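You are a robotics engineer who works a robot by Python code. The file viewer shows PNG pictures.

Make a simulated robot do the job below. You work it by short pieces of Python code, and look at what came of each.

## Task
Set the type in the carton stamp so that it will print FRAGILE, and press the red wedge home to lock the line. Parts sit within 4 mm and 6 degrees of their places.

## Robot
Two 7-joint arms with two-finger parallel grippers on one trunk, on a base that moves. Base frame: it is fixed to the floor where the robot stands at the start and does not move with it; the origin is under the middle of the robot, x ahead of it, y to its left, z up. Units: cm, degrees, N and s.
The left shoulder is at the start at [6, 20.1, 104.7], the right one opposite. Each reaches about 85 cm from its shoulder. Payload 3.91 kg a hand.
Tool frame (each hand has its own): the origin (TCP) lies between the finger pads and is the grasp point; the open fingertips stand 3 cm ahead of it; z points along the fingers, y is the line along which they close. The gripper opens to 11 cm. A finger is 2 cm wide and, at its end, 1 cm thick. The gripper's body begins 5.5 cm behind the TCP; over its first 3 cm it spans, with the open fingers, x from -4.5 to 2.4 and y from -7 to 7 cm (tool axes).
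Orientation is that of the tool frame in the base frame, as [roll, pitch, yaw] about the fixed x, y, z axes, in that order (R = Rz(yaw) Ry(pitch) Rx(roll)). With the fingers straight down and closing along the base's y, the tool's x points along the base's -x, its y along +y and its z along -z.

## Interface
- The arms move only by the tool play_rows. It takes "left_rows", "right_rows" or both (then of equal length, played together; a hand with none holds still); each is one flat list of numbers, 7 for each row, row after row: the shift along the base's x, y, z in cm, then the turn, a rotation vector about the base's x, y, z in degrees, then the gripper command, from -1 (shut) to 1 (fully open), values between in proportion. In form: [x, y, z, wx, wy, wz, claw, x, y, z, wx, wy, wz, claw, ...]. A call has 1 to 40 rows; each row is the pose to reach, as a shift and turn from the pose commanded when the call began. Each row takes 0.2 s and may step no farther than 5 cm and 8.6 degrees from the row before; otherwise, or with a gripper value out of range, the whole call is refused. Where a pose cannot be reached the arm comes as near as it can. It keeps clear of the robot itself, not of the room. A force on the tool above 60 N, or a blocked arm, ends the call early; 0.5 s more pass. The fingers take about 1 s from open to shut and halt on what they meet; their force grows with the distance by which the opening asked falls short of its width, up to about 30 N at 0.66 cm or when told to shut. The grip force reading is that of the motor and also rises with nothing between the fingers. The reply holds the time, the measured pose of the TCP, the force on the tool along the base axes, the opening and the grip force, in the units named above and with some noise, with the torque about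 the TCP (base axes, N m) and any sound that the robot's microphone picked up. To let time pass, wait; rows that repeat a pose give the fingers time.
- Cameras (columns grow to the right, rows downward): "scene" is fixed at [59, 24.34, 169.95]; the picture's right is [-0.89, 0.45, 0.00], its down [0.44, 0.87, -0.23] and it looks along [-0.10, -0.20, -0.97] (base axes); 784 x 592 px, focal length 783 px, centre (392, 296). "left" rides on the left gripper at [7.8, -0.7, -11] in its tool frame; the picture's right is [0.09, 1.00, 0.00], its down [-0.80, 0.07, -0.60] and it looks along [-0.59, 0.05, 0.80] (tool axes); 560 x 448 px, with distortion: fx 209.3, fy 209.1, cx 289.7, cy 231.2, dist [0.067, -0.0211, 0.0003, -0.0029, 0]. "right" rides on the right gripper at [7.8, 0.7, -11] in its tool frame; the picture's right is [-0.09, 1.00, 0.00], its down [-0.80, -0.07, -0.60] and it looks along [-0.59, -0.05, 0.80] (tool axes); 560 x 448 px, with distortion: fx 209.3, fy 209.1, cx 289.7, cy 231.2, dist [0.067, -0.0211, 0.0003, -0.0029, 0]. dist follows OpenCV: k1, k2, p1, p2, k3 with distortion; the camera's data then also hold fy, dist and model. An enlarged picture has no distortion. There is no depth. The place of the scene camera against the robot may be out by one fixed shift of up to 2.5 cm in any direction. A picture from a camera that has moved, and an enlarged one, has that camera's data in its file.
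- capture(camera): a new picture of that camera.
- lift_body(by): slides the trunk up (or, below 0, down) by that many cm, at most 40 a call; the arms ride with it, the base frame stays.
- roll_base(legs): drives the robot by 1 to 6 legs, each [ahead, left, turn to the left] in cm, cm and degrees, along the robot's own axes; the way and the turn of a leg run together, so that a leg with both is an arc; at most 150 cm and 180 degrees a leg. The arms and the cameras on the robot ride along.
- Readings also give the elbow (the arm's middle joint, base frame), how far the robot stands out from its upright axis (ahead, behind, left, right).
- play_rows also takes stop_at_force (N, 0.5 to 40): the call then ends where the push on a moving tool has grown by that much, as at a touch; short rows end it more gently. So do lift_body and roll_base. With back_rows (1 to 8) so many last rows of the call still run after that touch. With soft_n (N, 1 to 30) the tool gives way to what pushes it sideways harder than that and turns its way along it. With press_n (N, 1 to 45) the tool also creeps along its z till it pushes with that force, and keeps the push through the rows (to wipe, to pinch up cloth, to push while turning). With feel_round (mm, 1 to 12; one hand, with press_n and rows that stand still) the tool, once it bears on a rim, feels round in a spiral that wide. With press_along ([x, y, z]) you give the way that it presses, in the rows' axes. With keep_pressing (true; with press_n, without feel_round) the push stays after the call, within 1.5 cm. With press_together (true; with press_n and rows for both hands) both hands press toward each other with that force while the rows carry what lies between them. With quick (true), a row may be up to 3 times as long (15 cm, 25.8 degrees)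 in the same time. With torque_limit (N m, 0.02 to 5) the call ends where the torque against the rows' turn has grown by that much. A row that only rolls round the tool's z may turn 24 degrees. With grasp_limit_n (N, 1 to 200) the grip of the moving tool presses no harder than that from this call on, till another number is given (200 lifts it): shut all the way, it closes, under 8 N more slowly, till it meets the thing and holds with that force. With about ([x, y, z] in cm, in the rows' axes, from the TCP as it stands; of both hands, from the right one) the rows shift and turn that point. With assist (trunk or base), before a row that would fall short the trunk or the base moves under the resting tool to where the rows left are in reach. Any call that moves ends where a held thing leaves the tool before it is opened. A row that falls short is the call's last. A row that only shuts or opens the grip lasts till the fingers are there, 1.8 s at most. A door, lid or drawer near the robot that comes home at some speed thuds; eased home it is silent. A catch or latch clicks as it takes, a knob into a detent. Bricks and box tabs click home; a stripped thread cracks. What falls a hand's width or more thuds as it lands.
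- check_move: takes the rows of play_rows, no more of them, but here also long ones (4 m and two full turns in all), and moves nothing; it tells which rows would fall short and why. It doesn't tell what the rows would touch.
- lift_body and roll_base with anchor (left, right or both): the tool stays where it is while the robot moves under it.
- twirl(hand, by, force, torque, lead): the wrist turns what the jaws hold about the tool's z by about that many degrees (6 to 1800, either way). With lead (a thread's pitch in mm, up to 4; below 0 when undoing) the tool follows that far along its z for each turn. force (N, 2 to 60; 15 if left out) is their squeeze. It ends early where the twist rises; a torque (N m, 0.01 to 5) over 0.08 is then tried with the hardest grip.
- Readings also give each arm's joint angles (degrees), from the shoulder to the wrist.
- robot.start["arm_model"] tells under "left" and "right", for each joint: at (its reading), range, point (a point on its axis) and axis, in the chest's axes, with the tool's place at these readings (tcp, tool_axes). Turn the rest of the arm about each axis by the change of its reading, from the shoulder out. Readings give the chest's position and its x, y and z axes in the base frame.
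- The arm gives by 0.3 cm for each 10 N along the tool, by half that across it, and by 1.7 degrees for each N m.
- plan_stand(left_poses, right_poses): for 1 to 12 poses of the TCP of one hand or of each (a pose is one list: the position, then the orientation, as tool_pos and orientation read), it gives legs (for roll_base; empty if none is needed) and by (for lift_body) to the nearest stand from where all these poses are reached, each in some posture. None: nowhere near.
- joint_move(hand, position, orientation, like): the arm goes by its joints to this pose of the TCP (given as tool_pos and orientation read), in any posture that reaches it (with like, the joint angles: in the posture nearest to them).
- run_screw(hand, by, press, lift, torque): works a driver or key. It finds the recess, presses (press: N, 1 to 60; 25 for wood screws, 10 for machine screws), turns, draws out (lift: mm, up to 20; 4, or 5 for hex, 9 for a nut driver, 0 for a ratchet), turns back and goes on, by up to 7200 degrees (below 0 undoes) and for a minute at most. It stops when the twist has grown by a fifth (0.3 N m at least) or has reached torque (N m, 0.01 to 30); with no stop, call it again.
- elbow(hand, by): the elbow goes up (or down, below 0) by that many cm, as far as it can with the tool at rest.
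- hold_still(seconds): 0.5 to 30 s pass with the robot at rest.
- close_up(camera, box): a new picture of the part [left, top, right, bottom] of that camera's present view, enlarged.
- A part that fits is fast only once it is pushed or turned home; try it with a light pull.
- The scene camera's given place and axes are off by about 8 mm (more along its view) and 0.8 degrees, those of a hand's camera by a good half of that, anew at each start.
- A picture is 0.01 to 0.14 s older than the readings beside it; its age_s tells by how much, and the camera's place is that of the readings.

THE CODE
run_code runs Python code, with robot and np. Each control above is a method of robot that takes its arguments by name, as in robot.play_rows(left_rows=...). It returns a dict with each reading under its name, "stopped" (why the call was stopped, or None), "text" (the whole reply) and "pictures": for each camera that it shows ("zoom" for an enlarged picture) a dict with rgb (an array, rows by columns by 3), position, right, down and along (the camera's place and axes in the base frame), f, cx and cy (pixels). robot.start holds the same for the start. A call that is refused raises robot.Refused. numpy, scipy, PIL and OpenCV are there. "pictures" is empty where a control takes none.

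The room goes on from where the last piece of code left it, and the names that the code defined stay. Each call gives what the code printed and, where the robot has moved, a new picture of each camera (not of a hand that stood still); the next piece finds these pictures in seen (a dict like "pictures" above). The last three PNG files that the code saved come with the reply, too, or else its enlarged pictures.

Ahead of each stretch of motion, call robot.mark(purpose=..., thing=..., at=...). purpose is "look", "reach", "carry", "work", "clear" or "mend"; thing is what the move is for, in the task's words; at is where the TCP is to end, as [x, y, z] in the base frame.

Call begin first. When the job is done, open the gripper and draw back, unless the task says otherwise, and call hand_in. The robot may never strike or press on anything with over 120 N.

Request:
begin()

```text
The code runs in /workdir/runs/start0.
time: 0.0
left_tool_pos: [40.3, 19.07, 116.43]
left_orientation: [-180.0, -0.1, -180.0]
left_ft_force: [-0.4, -0.1, -0.6]
left_wrist_torque: [-0.02, -0.01, -0.01]
left_opening: 10.99
left_grasp_force: 0.1
left_joint angles: [-18.5, 8.9, 1.3, 87.3, -19.0, 90.8, 20.7]
left_elbow: [11.16, 29.72, 136.67]
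right_tool_pos: [35.91, -11.43, 113.13]
right_orientation: [179.9, -0.1, 180.0]
right_ft_force: [-0.2, -0.7, -0.2]
right_wrist_torque: [0.02, 0.02, -0.01]
right_opening: 11.0
right_grasp_force: 0.1
right_joint angles: [-22.5, 8.6, 9.9, 98.7, -18.4, 84.2, 36.1]
right_elbow: [10.73, -29.84, 136.85]
trunk travel left (down, up): [-49.1, 9.9]
robot x, y, heading: [-0.3, -0.2, 0.1]
stands out: [45.1, 28.7, 37.2, 37.1]
chest position: [0.17, -0.05, 104.7]
chest axes: [[1.0, 0.0, -0.0013], [0.0, 1.0, -0.0001], [0.0013, 0.0001, 1.0]]
at 0 s; pictures: scene, right, left
```

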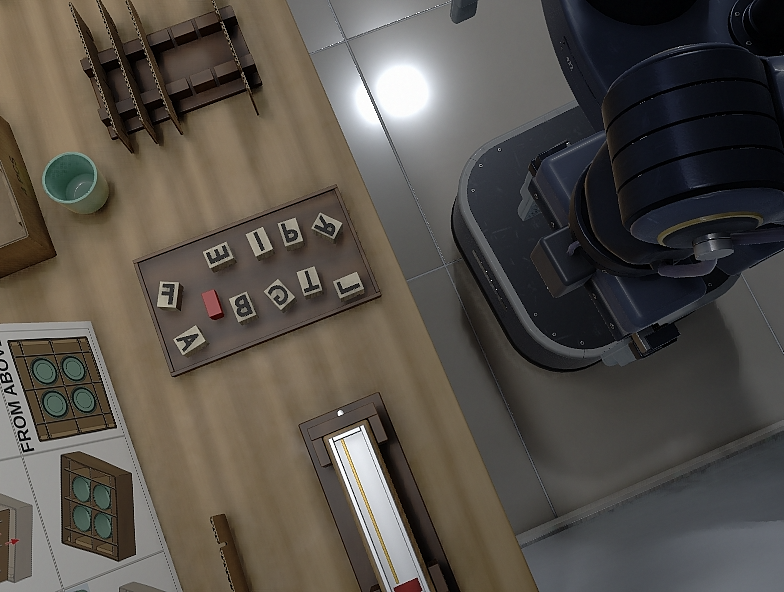

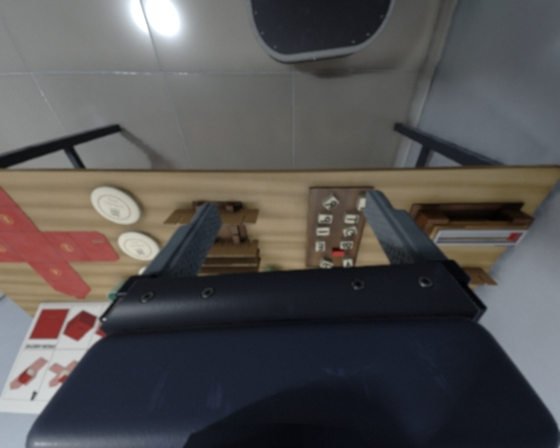

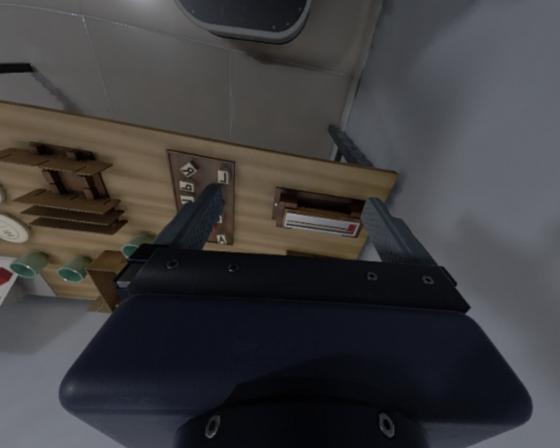

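```python
from PIL import Image
import json
print({k:v for k,v in robot.start.items() if k not in ('pictures','text')})
for k,p in robot.start['pictures'].items():
    print(k,{a:b for a,b in p.items() if a!='rgb'})
a=robot.close_up(camera='scene',box=[125,175,395,385])
z1=a['pictures']['zoom']; Image.fromarray(z1['rgb']).save('z1.png')
print({a:b for a,b in z1.items() if a!='rgb'}, z1['rgb'].shape)
a=robot.close_up(camera='scene',box=[240,380,520,592])
z2=a['pictures']['zoom']; Image.fromarray(z2['rgb']).save('z2.png')
a=robot.close_up(camera='left',box=[260,160,385,260])
z3=a['pictures']['zoom']; Image.fromarray(z3['rgb']).save('z3.png')
print({a:b for a,b in z3.items() if a!='rgb'}, z3['rgb'].shape)
```

```text
{'stopped': None, 'time': 0.0, 'left_tool_pos': [40.3, 19.07, 116.43], 'left_orientation': [-180.0, -0.1, -180.0], 'left_ft_force': [-0.4, -0.1, -0.6], 'left_wrist_torque': [-0.02, -0.01, -0.01], 'left_opening': 10.99, 'left_grasp_force': 0.1, 'left_joint angles': [-18.5, 8.9, 1.3, 87.3, -19.0, 90.8, 20.7], 'left_elbow': [11.16, 29.72, 136.67], 'right_tool_pos': [35.91, -11.43, 113.13], 'right_orientation': [179.9, -0.1, 180.0], 'right_ft_force': [-0.2, -0.7, -0.2], 'right_wrist_torque': [0.02, 0.02, -0.01], 'right_opening': 11.0, 'right_grasp_force': 0.1, 'right_joint angles': [-22.5, 8.6, 9.9, 98.7, -18.4, 84.2, 36.1], 'right_elbow': [10.73, -29.84, 136.85], 'trunk travel left (down, up)': [-49.1, 9.9], 'robot x, y, heading': [-0.3, -0.2, 0.1], 'stands out': [45.1, 28.7, 37.2, 37.1], 'chest position': [0.17, -0.05, 104.7], 'chest axes': [[1.0, 0.0, -0.0013], [0.0, 1.0, -0.0001], [0.0013, 0.0001, 1.0]], 'arm_model': {'left': {'at': [-18.53, 8.93, 1.27, 87.3, -19.03, 90.77, 20.71], 'range': [[-129.0, 129.0], [-84.0, 118.0], [-147.0, 147.0], [2.0, 152.0], [-164.0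, 164.0], [-115.0, 115.0], [-172.0, 172.0]], 'point': [[5.88, 14.61, -15.09], [5.86, 20.13, 0.03], [7.34, 23.09, 9.62], [10.8, 30.01, 31.98], [20.13, 26.48, 32.13], [39.98, 18.98, 32.44], [39.99, 18.98, 25.44]], 'axis': [[-0.0012, 0.3428, 0.9394], [0.3183, 0.8907, -0.3246], [-0.1459, -0.2923, -0.9451], [0.3389, 0.8828, -0.3253], [-0.9353, 0.3536, -0.0149], [0.3536, 0.9354, 0.0007], [-0.0016, -0.0001, 1.0]], 'slides': [False, False, False, False, False, False, False], 'tcp': [40.01, 18.98, 11.94], 'tool_axes': [[-1.0, 0.0, -0.0016], [0.0, 1.0, 0.0001], [0.0016, 0.0001, -1.0]]}, 'right': {'at': [-22.48, 8.62, 9.85, 98.69, -18.41, 84.21, 36.08], 'range': [[-129.0, 129.0], [-84.0, 118.0], [-147.0, 147.0], [2.0, 152.0], [-164.0, 164.0], [-115.0, 115.0], [-172.0, 172.0]], 'point': [[5.88, -14.63, -15.09], [5.86, -20.15, 0.03], [7.26, -23.05, 9.65], [10.5, -29.8, 32.09], [18.53, -23.95, 31.1], [35.6, -11.52, 28.99], [35.61, -11.52, 21.98]], 'axis': [[0.0012, 0.343, -0.9393], [-0.3828, 0.868, 0.3165], [0.1373, -0.2853, 0.9486], [-0.5335, 0.7856, 0.3135], [0.8043, 0.5858, -0.0995], [-0.5888, 0.8083, -0.0008], [0.0016, 0.0002, -1.0]], 'slides': [False, False, False, False, False, False, False], 'tcp': [35.63, -11.51, 8.48], 'tool_axes': [[-1.0, 0.0, -0.0016], [0.0, 1.0, 0.0002], [0.0016, 0.0002, -1.0]]}}}
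scene {'position': array([ 59.  ,  24.34, 169.95]), 'right': array([-0.8936,  0.4488,  0.    ]), 'down': array([ 0.4372,  0.8705, -0.2259]), 'along': array([-0.1014, -0.2019, -0.9741]), 'f': 782.7, 'cx': 392.0, 'cy': 296.0, 'age_s': 0.046}
right {'position': array([ 28.07, -10.8 , 124.14]), 'right': array([ 8.91e-02,  9.96e-01, -5.00e-04]), 'down': array([ 0.8009, -0.0714,  0.5946]), 'along': array([ 0.5922, -0.0534, -0.8041]), 'f': 209.3, 'cx': 289.7, 'cy': 231.2, 'fy': 209.1, 'dist': array([ 0.067 , -0.0211,  0.0003, -0.0029,  0.    ]), 'model': 'radial', 'age_s': 0.034}
left {'position': array([ 32.56,  18.26, 127.52]), 'right': array([-0.0876,  0.9961, -0.    ]), 'down': array([0.8012, 0.0704, 0.5943]), 'along': array([ 0.592 ,  0.052 , -0.8043]), 'f': 209.3, 'cx': 289.7, 'cy': 231.2, 'fy': 209.1, 'dist': array([ 0.067 , -0.0211,  0.0003, -0.0029,  0.    ]), 'model': 'radial', 'age_s': 0.023}
{'position': array([ 59.  ,  24.34, 169.95]), 'right': array([-0.8936,  0.4488,  0.    ]), 'down': array([ 0.4372,  0.8705, -0.2259]), 'along': array([-0.1014, -0.2019, -0.9741]), 'f': 2206.4, 'cx': 764.1, 'cy': 341.1, 'age_s': 0.046} (592, 784, 3)
{'position': array([ 32.56,  18.26, 127.52]), 'right': array([-0.0876,  0.9961, -0.    ]), 'down': array([0.8012, 0.0704, 0.5943]), 'along': array([ 0.592 ,  0.052 , -0.8043]), 'f': 937.2, 'cx': 134.9, 'cy': 316.7, 'age_s': 0.023} (445, 560, 3)
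at 0 s; pictures: z1.png, z2.png, z3.png
```

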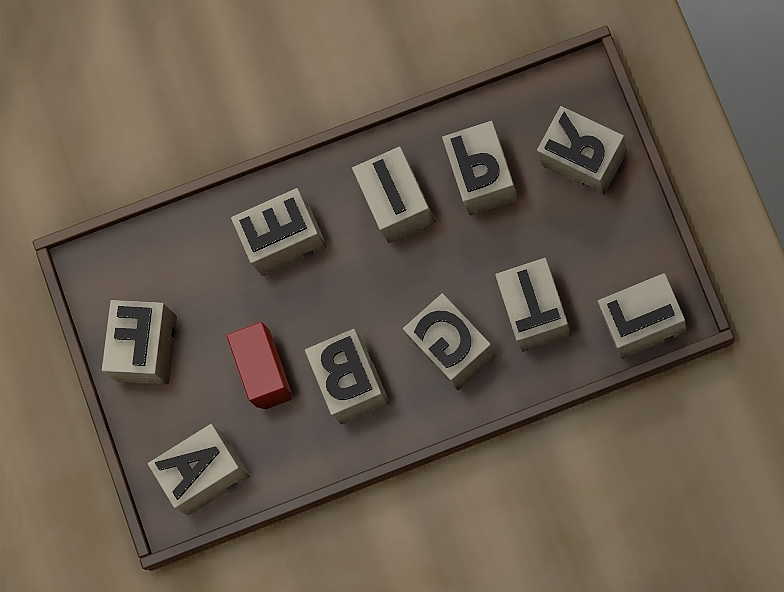

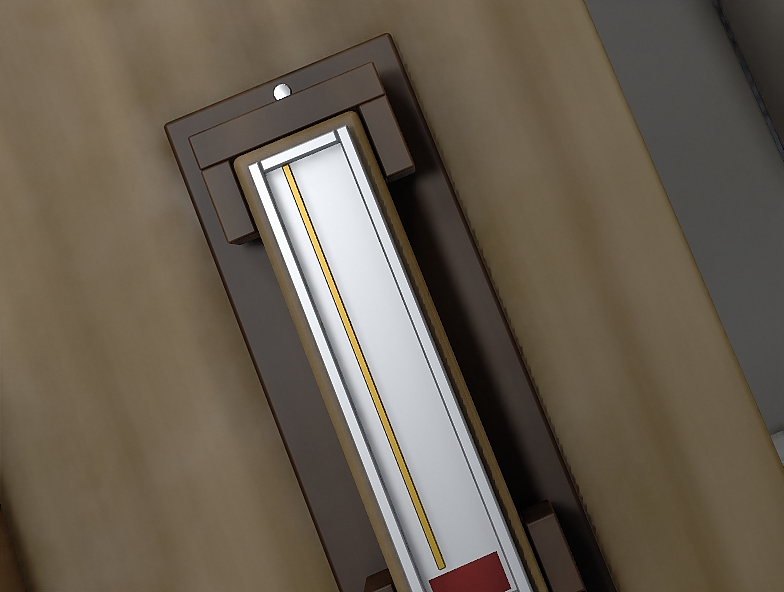

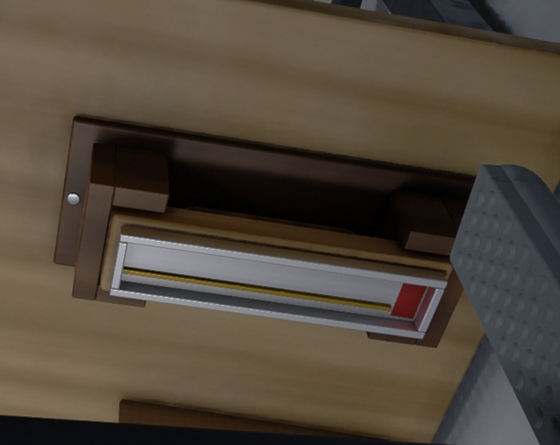

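```python
def zoom(cam,box,name):
    a=robot.close_up(camera=cam,box=box); z=a['pictures']['zoom']; Image.fromarray(z['rgb']).save(name); return z
s1=zoom('scene',[145,265,275,365],'z1.png')
s2=zoom('scene',[245,245,375,345],'z2.png')
s3=zoom('scene',[195,185,355,305],'z3.png')
```

```text
at 0 s; pictures: z1.png, z2.png, z3.png
```

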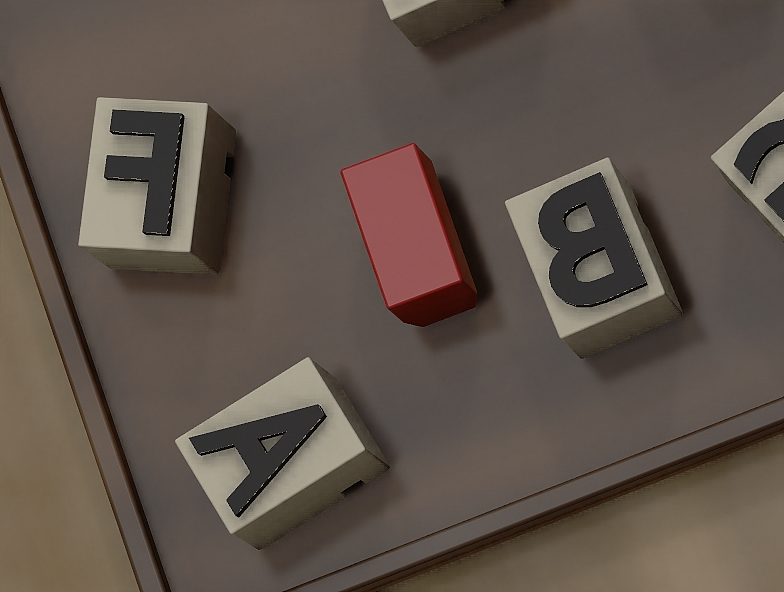

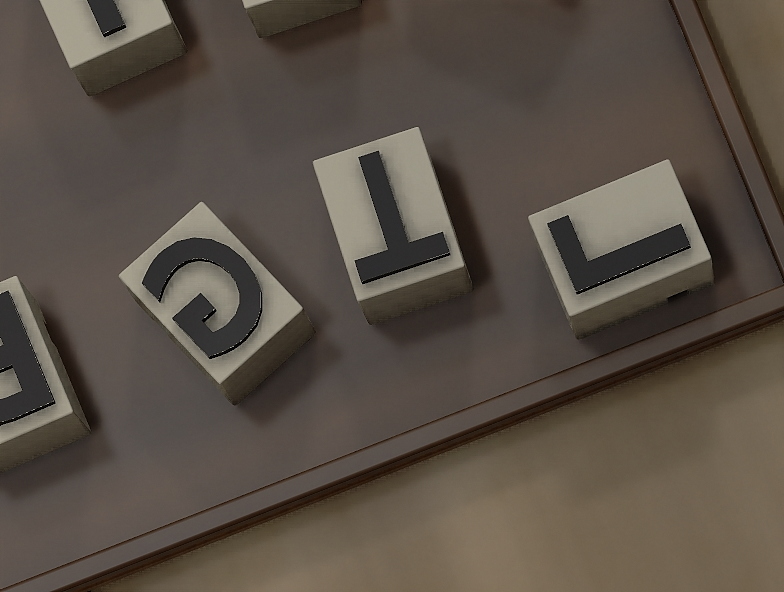

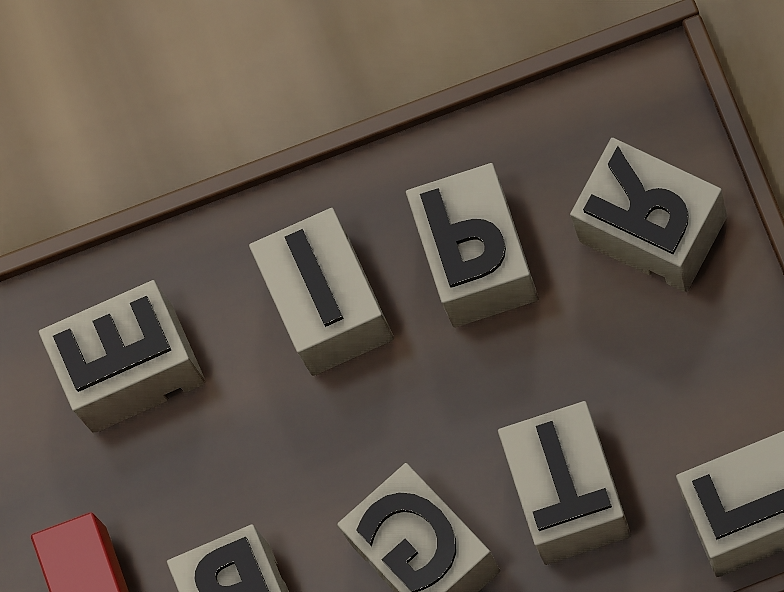

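```python
r1=zoom('right',[290,180,400,275],'z1.png')
r2=zoom('right',[405,180,545,280],'z2.png')
l1=zoom('left',[150,140,260,250],'z3.png')
```

```text
at 0 s; pictures: z1.png, z2.png, z3.png
```

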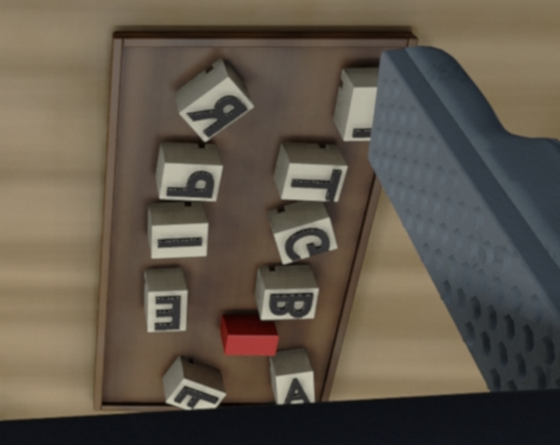

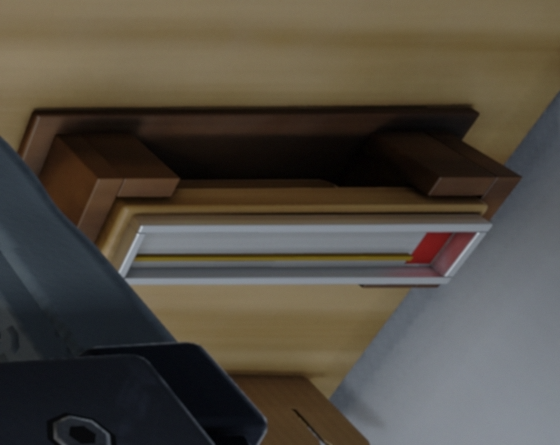

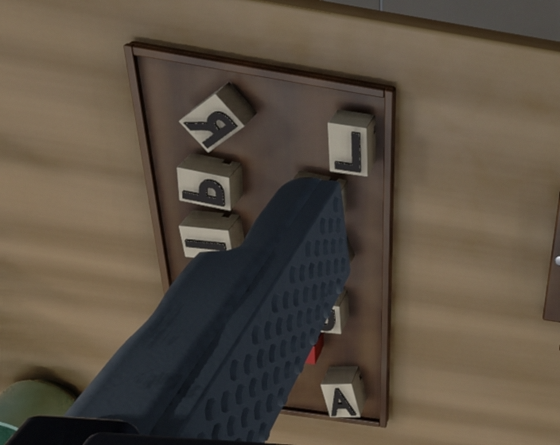

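```python
import cv2
from scipy.spatial.transform import Rotation as Rot
from scipy.optimize import least_squares
np.set_printoptions(precision=2,suppress=True)
def ray(p,u,v):
    if 'dist' in p and p.get('dist') is not None:
        K=np.array([[p['f'],0,p['cx']],[0,p['fy'],p['cy']],[0,0,1]])
        x,y=cv2.undistortPoints(np.array([[[u,v]]],float),K,np.array(p['dist']))[0,0]
    else:
        x=(u-p['cx'])/p['f'];y=(v-p['cy'])/p['f']
    d=x*np.array(p['right'])+y*np.array(p['down'])+np.array(p['along'])
    return np.array(p['position'],float),d/np.linalg.norm(d)
def onz(p,u,v,z):
    o,d=ray(p,u,v); return o+d*(z-o[2])/d[2]
def tri(obs):
    A=np.zeros((3,3));b=np.zeros(3);rs=[]
    for p,u,v in obs:
        o,d=ray(p,u,v);M=np.eye(3)-np.outer(d,d);A+=M;b+=M@o;rs.append((o,M))
    X=np.linalg.solve(A,b);return X,np.array([np.linalg.norm(M@(X-o)) for o,M in rs])
def proj(p,X):
    d=np.atleast_2d(X)-p['position'];x=d@p['right'];y=d@p['down'];z=d@p['along']
    return np.stack([p['cx']+p['f']*x/z,p['cy']+p['f']*y/z],-1)
pts={
'tray n-':[(z1,608,27),(r1,114,38),(l1,124,45)],
'tray n+':[(z1,733,331),(r1,417,39),(l1,396,92)],
'tray f+':[(z1,141,558),(l1,386,427)],
'tray f-':[(z1,33,241),(r1,94,408)],
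'R a':[(s3,612,138),(r1,176,101),(l1,179,120)],
'R b':[(s3,722,189),(r1,226,74),(l1,217,93)],
'R c':[(s3,681,265),(r1,254,109),(l1,245,125)],
'R d':[(s3,571,213),(r1,205,141),(l1,208,153)],
'L a':[(s2,668,160),(r1,340,95),(l1,328,123)],
'L b':[(s2,528,217),(r1,336,139),(l1,328,173)],
'w a':[(s1,415,144),(r1,224,335)],
'w b':[(s1,464,279),(r1,277,336)],
'w c':[(s1,388,307),(r1,276,355)],
'w d':[(s1,341,171),(r1,223,354)],
'E a':[(s3,153,281),(r1,146,295)],
'E b':[(s3,39,331),(r1,146,332)],
'ch n-':[(z2,346,126),(z3,121,236),(r2,139,226)],
'ch f-':[(z2,249,165),(z3,110,294)],
'ch n+':[(z3,447,282),(r2,492,224)],
'ch f+':[(z3,424,338),(r2,446,284)],
'base n-':[(z2,389,33),(z3,74,118),(r2,33,112)],
'ball':[(z2,282,92),(z3,73,199)],
'rib end':[(z2,441,568),(z3,391,308),(r2,411,259)],
'red n':[(z2,497,551),(z3,403,284)],
}
for k,o in pts.items():
    X,r=tri(o);print(k,X,r)
```

```text
tray n- [49.12 -8.69 79.05] [1.41 0.51 1.06]
tray n+ [50.22  6.13 79.73] [1.48 0.33 1.27]
tray f+ [77.1   2.95 77.  ] [1.25 1.25]
tray f- [ 74.88 -11.13  80.13] [0.89 0.89]
R a [52.52 -5.86 80.27] [1.45 0.58 0.93]
R b [50.76 -3.36 80.71] [1.41 0.45 1.1 ]
R c [52.47 -1.98 81.09] [1.39 0.48 1.17]
R d [54.3  -4.39 80.95] [1.4  0.5  1.08]
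L a [52.03  2.54 80.79] [1.11 0.44 1.2 ]
L b [54.88  2.41 80.83] [1.19 0.35 0.97]
w a [67.52 -3.23 81.92] [0.7 0.7]
w b [67.69 -0.25 82.15] [0.74 0.74]
w c [69.17 -0.3  82.24] [0.82 0.82]
w d [68.99 -3.29 82.  ] [0.76 0.76]
E a [63.93 -7.7  82.15] [0.71 0.71]
E b [66.85 -7.77 82.02] [0.77 0.77]
ch n- [58.74 19.11 86.03] [1.1  0.93 0.37]
ch f- [63.12 18.6  84.29] [0.93 0.93]
ch n+ [59.33 37.05 86.78] [0.41 0.41]
ch f+ [63.34 36.92 86.64] [0.53 0.53]
base n- [55.5  16.05 79.1 ] [1.15 0.98 0.33]
ball [60.94 16.03 77.68] [0.96 0.96]
rib end [62.5 34.7 85.7] [1.01 0.92 0.5 ]
red n [60.89 35.1  84.5 ] [0.64 0.64]
at 0 s; pictures: none, as the robot has not moved
```

```python
c1=zoom('scene',[290,400,420,498],'z1.png')
c2=zoom('scene',[330,494,460,592],'z2.png')
c3=zoom('left',[295,185,375,249],'z3.png')
```

```text
at 0 s; pictures: z1.png, z2.png, z3.png
```

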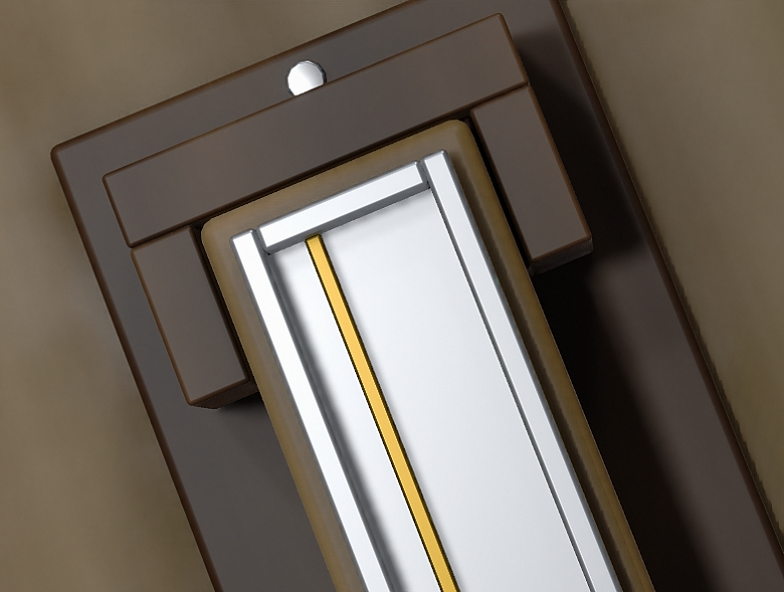

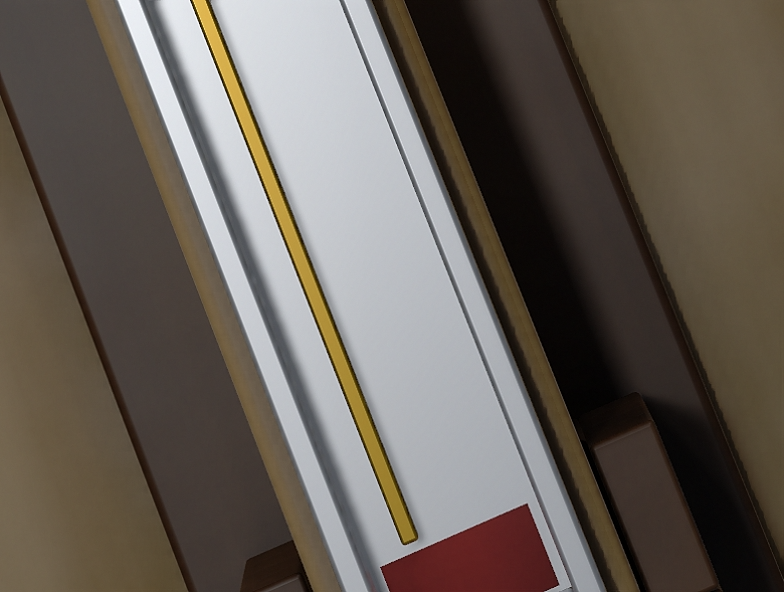

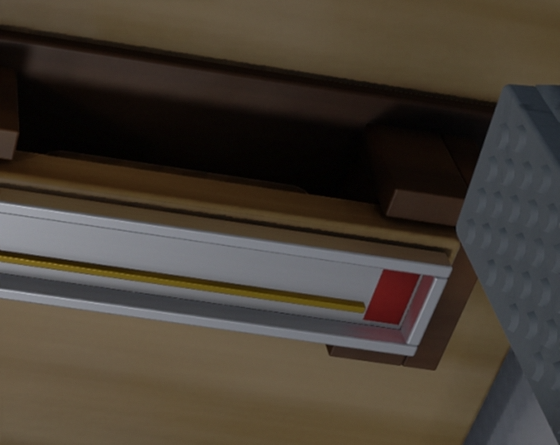

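```python
def Rz(a): return Rot.from_euler('z',a,degrees=True).as_matrix()
def RM(o): return Rot.from_euler('xyz',o,degrees=True).as_matrix()
# parameters: name -> (init, prior sigma)
PR={}
def par(n,v,s): PR[n]=(np.atleast_1d(np.array(v,float)),np.atleast_1d(np.array(s,float))*np.ones(np.size(v)))
par('scene',[0]*6,[1.5,1.5,1.7,.5,.5,.5]);par('left',[0]*6,[.3,.3,.35,.3,.3,.3]);par('right',[0]*6,[.3,.3,.35,.3,.3,.3])
par('dim',[2.2,3.0,2.2],1);par('zt',81,5)
init=dict(F=(73,-5,-122),A=(73,1,184),B=(65,0,-93),G=(61,0,-72),T=(57,1,80),L=(53,3,175),E=(65,-7,177),I=(60,-6,90),P=(57,-5,80),R=(52,-4,128))
for k,v in init.items(): par('l'+k,v,[20,20,50])
par('w',[68,-2,87,81],[20,20,50,5]);par('wd',[1.5,3.0],1)
par('ch',[61,19,-4,86],[10,10,20,5]) # inner face of the start wall, mid width; yaw; top z
par('cd',[3.2,17,0.4,1.2],[1,2,.2,1]) # inner width, inner length, wall, depth
par('rib',[0.8,15,0.25],[.5,2,.1]); par('red',[15.4,1.5],[2,.5])
def camfix(p,name,P):
    e=P[name];A=np.stack([p['right'],p['down'],p['along']],1)
    U,_,V=np.linalg.svd(A);A=U@V
    A2=A@Rot.from_rotvec(e[3:],degrees=True).as_matrix()
    q=dict(p);q['position']=p['position']+A@e[:3];q['right'],q['down'],q['along']=A2.T
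    return q
CS=dict(TL=(1,1),TR=(1,-1),BR=(-1,-1),BL=(-1,1))
def lc(k,c,bot=0):
    def f(P):
        x,y,t=P['l'+k];W,L,H=P['dim'];a,b=CS[c]
        return np.array([x,y,P['zt'][0]-bot*H])+Rz(t)@np.array([a*L/2,b*W/2,0])
    return f
def wc(c):
    def f(P):
        x,y,t,z=P['w'];W,L=P['wd'];a,b=CS[c]
        return np.array([x,y,z])+Rz(t)@np.array([a*L/2,b*W/2,0])
    return f
def chp(P,u,v,h): 
    x,y,t,z=P['ch'];return np.array([x,y,z])+Rz(t)@np.array([u,v,h])
def cho(sx,end):
    def f(P):
        w,l,t,d=P['cd'];return chp(P,sx*(w/2+t),l+t if end else -t,0)
    return f
OBS=[]
def ob(p,cam,f,u,v,s=1.5): OBS.append((p,cam,f,u,v,s))
def obl(p,cam,k,cs,s=1.5):
    for c,uv in zip(CS,cs):
        if uv: ob(p,cam,wc(c) if k=='w' else lc(k,c),*uv,s)
obl(s1,'scene','F',[(97,97),(207,103),(191,252),(78,245)])
obl(s1,'scene','A',[(309,358),(367,449),(233,534),(175,440)])
obl(s1,'scene','B',[(505,201),(608,157),(666,293),(561,338)])
obl(s1,'scene','w',[(464,279),(388,307),(341,171),(415,144)])
obl(s2,'scene','G',[(119,276),(202,201),(304,308),(221,385)])
obl(s2,'scene','T',[(464,266),(358,301),(313,161),(419,127)])
obl(s2,'scene','L',[(668,160),(710,259),(569,317),(528,217)])
obl(s3,'scene','E',[(153,281),(188,361),(74,412),(39,331)])
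obl(s3,'scene','I',[(381,314),(298,351),(249,244),(332,208)])
obl(s3,'scene','P',[(529,274),(442,301),(406,190),(492,163)])
obl(s3,'scene','R',[(722,189),(681,265),(571,213),(612,138)])
for p,k,c,u,v in [(s1,'F','BR',219,273),(s1,'F','TR',236,128),(s1,'A','TR',390,467),(s1,'A','BR',259,549),(s3,'E','TR',205,381),(s3,'E','BR',94,432),(s1,'B','BR',684,314),(s1,'B','BL',581,358)]:
    ob(p,'scene',lc(k,c,1),u,v)
obl(r1,'right','R',[(226,74),(254,109),(205,141),(176,101)])
obl(r1,'right','E',[(146,295),(187,296),(186,332),(146,332)])
obl(r1,'right','T',[(346,169),(338,202),(281,201),(287,168)])
obl(r1,'right','I',[(208,229),(207,258),(149,257),(150,228)])
obl(r1,'right','B',[(260,319),(263,292),(319,291),(313,318)])
obl(r1,'right','w',[(277,336),(276,355),(223,354),(224,335)])
obl(l1,'left','R',[(217,93),(245,125),(208,153),(179,120)])
obl(l1,'left','L',[(328,123),(372,128),(368,177),(328,173)])
obl(l1,'left','A',[(321,388),(357,386),None,None])
ob(c1,'scene',cho(-1,0),445,149);ob(c1,'scene',cho(1,0),230,237)
ob(z3,'left',cho(-1,0),121,236);ob(z3,'left',cho(1,0),110,294)
ob(c3,'left',cho(-1,1),452,266);ob(c3,'left',cho(1,1),414,355)
ob(r2,'right',cho(-1,0),139,226);ob(r2,'right',cho(-1,1),492,224);ob(r2,'right',cho(1,1),446,284)
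ribend=lambda P: chp(P,P['rib'][0],P['rib'][1],-P['cd'][3]+P['rib'][2])
ob(c2,'scene',ribend,410,542);ob(c3,'left',ribend,364,309,2);ob(r2,'right',ribend,411,260,2)
ob(c1,'scene',lambda P: chp(P,P['rib'][0],0,-P['cd'][3]+P['rib'][2]),313,235,3)
redc=lambda s:(lambda P: chp(P,s*P['red'][1],P['red'][0],-P['cd'][3]))
ob(c2,'scene',redc(1),380,567);ob(c2,'scene',redc(-1),528,504);ob(c3,'left',redc(1),364,320)
def solve(P0=None,verbose=True):
    names=list(PR);x0=np.concatenate([(P0[n] if P0 and n in P0 else PR[n][0]) for n in names])
    m=np.concatenate([PR[n][0] for n in names]);s=np.concatenate([PR[n][1] for n in names])
    def un(x):
        P={};i=0
        for n in names: k=len(PR[n][0]);P[n]=x[i:i+k];i+=k
        return P
    def res(x):
        P=un(x);cache={};r=[]
        for p,cam,f,u,v,sg in OBS:
            if id(p) not in cache: cache[id(p)]=camfix(p,cam,P)
            r.append((proj(cache[id(p)],f(P))[0]-[u,v])/sg)
        return np.concatenate(r+[(x-m)/s])
    o=least_squares(res,x0,loss='soft_l1',f_scale=2)
    sd=un(np.sqrt(np.diag(np.linalg.inv(o.jac.T@o.jac))));P=un(o.x)
    r=o.fun[:2*len(OBS)].reshape(-1,2)
    if verbose:
        for n in names: print(n,P[n],'+-',sd[n])
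    print('rms',r.std(),'worst',[(i,OBS[i][3:5],r[i]) for i in np.argsort(-np.abs(r).max(1))[:4]])
    return P
P=solve()
pl=[[*P['l'+k][:2],P['zt'][0]+1.8,180,0,y] for k,y in dict(F=148,R=218,A=94,L=85,E=267).items()]
pl+=[[*chp(P,0,v,h),180,0,y] for v,h,y in [(1,3,266),(16,3,86),(16,8,266)]]+[[*P['lF'][:2],92,180,0,148]]
print(robot.plan_stand(left_poses=[[float(a) for a in p] for p in pl])['text'])
```

```text
scene [ 0.41  1.    0.32 -0.3   0.33  0.06] +- [0.6  0.6  0.8  0.3  0.32 0.23]
left [-0.15  0.33 -0.61 -0.04 -0.04 -0.15] +- [0.29 0.3  0.36 0.24 0.24 0.2 ]
right [ 0.1  -0.33  0.5   0.33 -0.41 -0.22] +- [0.29 0.3  0.36 0.27 0.24 0.2 ]
dim [2.2  3.   2.11] +- [0.03 0.05 0.07]
zt [80.11] +- [0.79]
lF [  72.78   -4.44 -119.89] +- [0.71 0.32 0.47]
lA [ 72.71   1.66 186.63] +- [0.71 0.3  0.46]
lB [ 65.61   0.82 -92.59] +- [0.62 0.29 0.45]
lG [ 61.16   1.41 -73.  ] +- [0.56 0.28 0.51]
lT [57.35  1.53 82.1 ] +- [0.52 0.28 0.5 ]
lL [ 53.49   4.04 176.  ] +- [0.48 0.27 0.51]
lE [ 65.62  -6.17 178.73] +- [0.62 0.32 0.55]
lI [60.59 -5.5  88.41] +- [0.56 0.31 0.59]
lP [56.78 -4.93 81.95] +- [0.51 0.3  0.62]
lR [ 52.53  -3.68 126.86] +- [0.47 0.29 0.57]
w [68.67 -1.25 84.8  79.95] +- [0.66 0.3  0.55 0.8 ]
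wd [1.55 2.96] +- [0.04 0.05]
ch [61.11 19.96 -4.51 84.7 ] +- [0.57 0.38 0.24 0.73]
cd [ 3.12 17.6   0.48  0.86] +- [0.12 0.29 0.05 0.1 ]
rib [ 0.73 15.89  0.26] +- [0.03 0.25 0.08]
red [16.11  1.37] +- [0.25 0.03]
rms 0.9390268960397309 worst [(np.int64(55), (176, 101), array([1.1 , 8.29])), (np.int64(85), (357, 386), array([-3.34, -0.61])), (np.int64(81), (372, 128), array([-3. ,  0.9])), (np.int64(64), (208, 229), array([-0.91, -2.7 ]))]
legs: [[22.5, 0.0, 0.0]]
by: 0.0
at 0 s; pictures: scene
```

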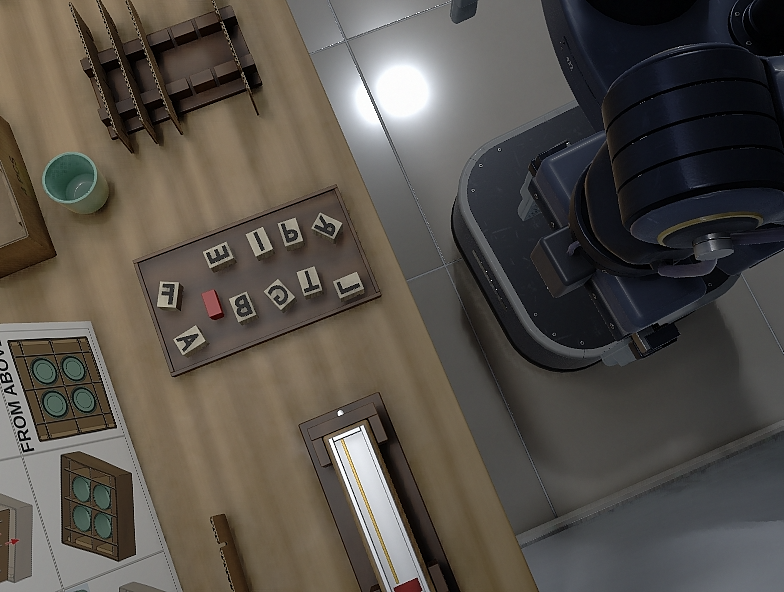

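```python
OBS.pop(55)
S0=robot.start['pictures']
sc=camfix(S0['scene'],'scene',P);lf=camfix(S0['left'],'left',P)
print('wall',onz(sc,522,548,0),onz(sc,784,428,0),onz(lf,357,77,0),onz(lf,378,5,0))
print('table corner',onz(lf,398,173,77.5),onz(sc,540,592,77.5),onz(sc,288,0,77.5))
print('cup',onz(sc,72,177,86),'rack',onz(sc,133,152,86),onz(sc,257,115,86),'carton',onz(sc,55,255,78),onz(sc,30,235,90))
AM=robot.start['arm_model']['left']
def fk(q):
    T=np.eye(4);el=None
    for i in range(7):
        ax=np.array(AM['axis'][i]);ax/=np.linalg.norm(ax);p=np.array(AM['point'][i])
        if i==3: el=T[:3,:3]@p+T[:3,3]
        R=Rot.from_rotvec(ax*np.radians(q[i]-AM['at'][i])).as_matrix();M=np.eye(4);M[:3,:3]=R;M[:3,3]=p-R@p;T=T@M
    return T[:3,:3]@np.array(AM['tcp'])+T[:3,3],T[:3,:3]@np.array(AM['tool_axes']).T,el
def ik(pos,psi,base,q0):
    B=Rz(base[2]);o=np.array([base[0],base[1],base[3]]);pc=B.T@(np.array(pos)-o);Rc=B.T@RM([180,0,psi])
    def r(q):
        p,R,_=fk(q);return np.concatenate([(p-pc)*10,Rot.from_matrix(R@Rc.T).as_rotvec(degrees=True)*3,(q-np.array(AM['at']))[:6]*0.02])
    q0=np.array(q0,float);q0[6]=20+psi-180-base[2]
    q=least_squares(r,q0).x;p,R,el=fk(q);return q,B@el+o,np.linalg.norm(p-pc)
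for base in [(15.2,-2.7,-20,104.7),(16,-6,-18,104.7)]:
    print(base,'right hand',Rz(base[2])@np.array([35.9,-11.4,113])+[base[0],base[1],0])
    for nm,pos,psi in [(k,[*P['l'+k][:2],82],y) for k,y in [('F',150),('R',217),('A',97),('G',197),('I',178),('L',86),('E',89),('E',269)]]+[('c',chp(P,0,v,h),y) for v,h,y in [(1,3,265.5),(3,3,85.5),(10,3,85.5),(16.5,3,265.5),(16.5,8,265.5)]]:
        q,el,e=ik(pos,psi,base,AM['at']);print(nm,psi,q.round(0),el.round(0),round(e,2))
```

```text
wall [41.01 51.36  0.  ] [-21.03  55.19   0.  ] [31.61 50.57  0.  ] [ 8.02 52.48  0.  ]
table corner [49.65 46.35 77.5 ] [49.73 44.44 77.5 ] [ 43.44 -34.82  77.5 ]
cup [ 76.18 -19.87  86.  ] rack [ 68.88 -19.58  86.  ] [ 54.38 -17.4   86.  ] carton [ 83.37 -15.78  78.  ] [ 81.73 -13.62  90.  ]
(15.2, -2.7, -20, 104.7) right hand [ 45.04 -25.69 113.  ]
F 150 [ -3.  54.  -3.  82. -25.  47.   9.] [ 55.  10. 124.] 0.0
R 217 [-15.  42.  -2. 124. -44.  26. 112.] [ 49.  10. 130.] 0.0
A 97 [  2.  50.  -5.  88. -24.  44. -51.] [ 55.  13. 125.] 0.0
G 197 [ -4.  41.  -6. 113. -33.  31.  66.] [ 51.  13. 129.] 0.0
I 178 [-11.  46.  -2. 107. -34.  34.  57.] [ 51.  10. 128.] 0.0
L 86 [ -8.  35.  -9. 129. -44.  21. -32.] [ 48.  14. 132.] 0.0
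E 89 [ -8.  50.  -2.  97. -29.  40. -40.] [ 53.   9. 126.] 0.0
E 269 [ -8.  50.  -2.  97. -29.  40. 140.] [ 53.   9. 126.] 0.0
c 265.5 [ 13.  21. -18. 116. -19.  36.  91.] [ 43.  23. 134.] 0.0
c 85.5 [ 15.  20. -19. 115. -18.  36. -94.] [ 43.  23. 133.] 0.0
c 85.5 [  23.   21.  -22.  109.  -11.   38. -110.] [ 43.  25. 133.] 0.0
c 265.5 [ 31.  23. -24. 101.  -5.  42.  57.] [ 44.  26. 132.] 0.0
c 265.5 [ 27.  17. -26.  99.  -6.  50.  58.] [ 41.  26. 133.] 0.0
(16, -6, -18, 104.7) right hand [ 46.62 -27.94 113.  ]
F 150 [ -3.  52.  -3.  86. -25.  45.   7.] [ 55.   9. 125.] 0.0
R 217 [-14.  40.  -4. 127. -46.  24. 110.] [ 49.   9. 131.] 0.0
A 97 [  3.  48.  -6.  90. -24.  42. -54.] [ 54.  12. 126.] 0.0
G 197 [ -3.  39.  -7. 115. -34.  29.  63.] [ 51.  12. 130.] 0.0
I 178 [-10.  44.  -3. 111. -35.  33.  55.] [ 51.   8. 129.] 0.0
L 86 [ -7.  34. -12. 132. -44.  20. -37.] [ 48.  13. 132.] 0.0
E 89 [ -7.  48.  -3. 100. -30.  38. -42.] [ 53.   8. 127.] 0.0
E 269 [ -7.  48.  -3. 100. -30.  38. 138.] [ 53.   8. 127.] 0.0
c 265.5 [ 15.  20. -19. 115. -18.  36.  85.] [ 43.  21. 133.] 0.0
c 85.5 [  17.   21.  -20.  114.  -16.   36. -100.] [ 43.  21. 133.] 0.0
c 85.5 [  25.   22.  -23.  106.   -9.   39. -115.] [ 43.  23. 132.] 0.0
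c 265.5 [ 33.  25. -23.  98.  -3.  43.  52.] [ 45.  25. 131.] 0.0
c 265.5 [ 29.  19. -26.  96.  -5.  51.  53.] [ 42.  24. 133.] 0.0
at 0 s; pictures: none, as the robot has not moved
```

```python
robot.mark(purpose='reach',thing='type F',at=[72.8,-4.4,82.2])
r=robot.roll_base(legs=[[15.5,-2,-20]])
print(r['text'])
```

```text
time: 1.9
left_tool_pos: [59.11, -1.0, 116.5]
left_orientation: [-179.9, -0.2, 159.5]
left_ft_force: [0.2, 0.2, -0.7]
left_wrist_torque: [0.01, 0.0, -0.01]
left_opening: 10.99
left_grasp_force: 0.2
left_joint angles: [-18.5, 9.0, 1.3, 87.2, -19.0, 90.8, 20.7]
left_elbow: [35.51, 19.82, 136.37]
right_tool_pos: [44.33, -27.89, 113.06]
right_orientation: [179.9, -0.2, 159.5]
right_ft_force: [0.3, 0.6, -0.7]
right_wrist_torque: [0.01, -0.02, -0.02]
right_opening: 11.0
right_grasp_force: 0.0
right_joint angles: [-22.5, 8.7, 9.8, 98.6, -18.4, 84.3, 36.1]
right_elbow: [14.1, -36.37, 136.65]
trunk travel left (down, up): [-49.1, 9.9]
robot x, y, heading: [14.77, -4.67, -20.4]
stands out: [45.2, 28.7, 37.2, 37.1]
chest position: [14.82, -4.66, 104.7]
chest axes: [[0.9365, -0.3506, -0.0016], [0.3506, 0.9365, -0.0001], [0.0015, -0.0005, 1.0]]
at 2 s; pictures: scene, right, left
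```

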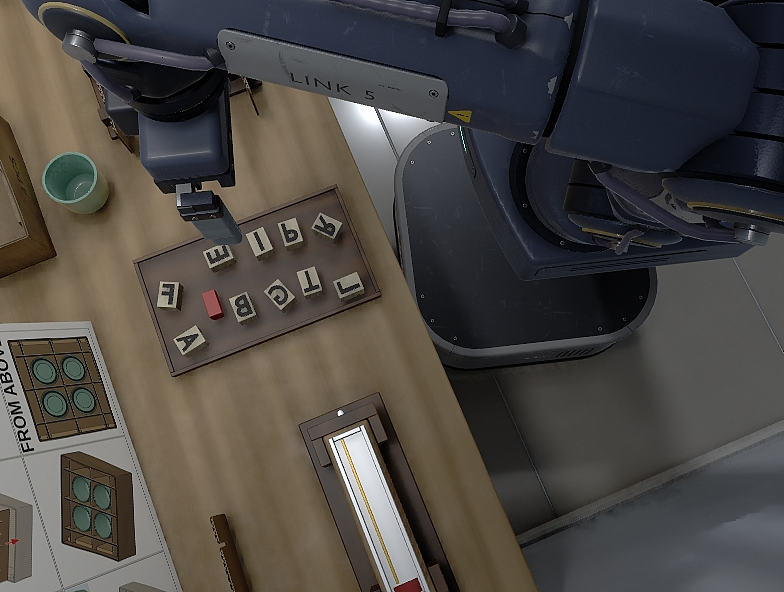

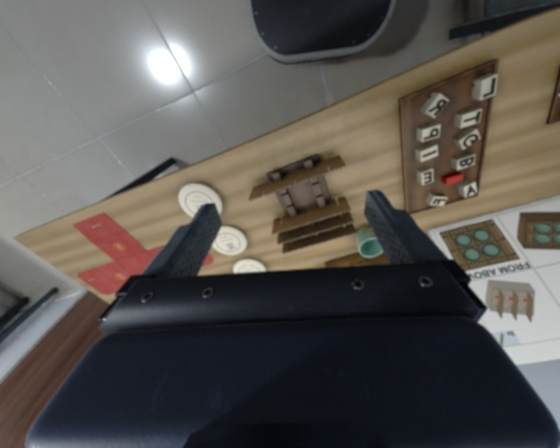

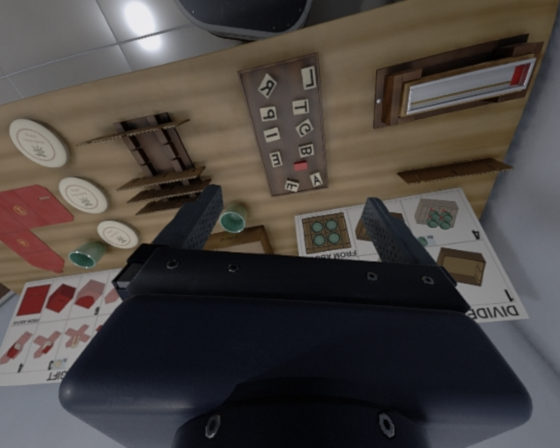

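```python
def model_edges(P,keys=None):
    E=[]
    for k in (keys or list(init)+['w','ch']):
        if k=='ch':
            cs=[cho(-1,0),cho(1,0),cho(1,1),cho(-1,1)]
        else:
            cs=[wc(c) if k=='w' else lc(k,c) for c in CS]
        for i in range(4): E.append((k,cs[i],cs[(i+1)%4]))
    return E
def overlay(p,cam,P,name,keys=None,sc=2,extra=[]):
    im=cv2.resize(p['rgb'],None,fx=sc,fy=sc,interpolation=cv2.INTER_CUBIC);q=camfix(p,cam,P)
    for k,a,b in model_edges(P,keys):
        A,B=(proj(q,np.array([a(P),b(P)]))+.5)*sc-.5
        cv2.line(im,tuple((A*16).astype(int)),tuple((B*16).astype(int)),(0,255,0),1,cv2.LINE_AA,4)
    for X in extra:
        A=(proj(q,X)[0]+.5)*sc-.5;cv2.circle(im,tuple((A*16).astype(int)),40,(255,0,255),1,cv2.LINE_AA,4)
    Image.fromarray(im).save(name)
for i in range(5):
    a=robot.close_up(camera='left',box=[240,55,334,130]);z=a['pictures']['zoom']
    print({k:v for k,v in a.items() if k in('left_tool_pos','left_orientation')},z['position'],np.round(z['along']*1e4),np.round(z['right']*1e4),z['f'],z['cx'],z['cy'])
b1=z;b2=zoom('left',[245,122,339,197],'t.png');b3=zoom('left',[390,40,545,135],'t.png')
overlay(b1,'left',P,'z1.png');overlay(b2,'left',P,'z2.png');overlay(b3,'left',P,'z3.png')
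```

```text
{} [ 51.57   1.   127.47] [ 5713. -1579. -8054.] [2668. 9638.    3.] 1267.1 294.5 1039.8
{} [ 51.57   1.   127.47] [ 5713. -1579. -8054.] [2668. 9638.    3.] 1267.1 294.5 1039.8
{} [ 51.57   1.   127.47] [ 5713. -1579. -8054.] [2668. 9638.    3.] 1267.1 294.5 1039.8
{} [ 51.57   1.   127.47] [ 5713. -1579. -8054.] [2668. 9638.    3.] 1267.1 294.5 1039.8
{} [ 51.57   1.   127.47] [ 5713. -1579. -8054.] [2668. 9638.    3.] 1267.1 294.5 1039.8
at 2 s; pictures: z1.png, z2.png, z3.png
```

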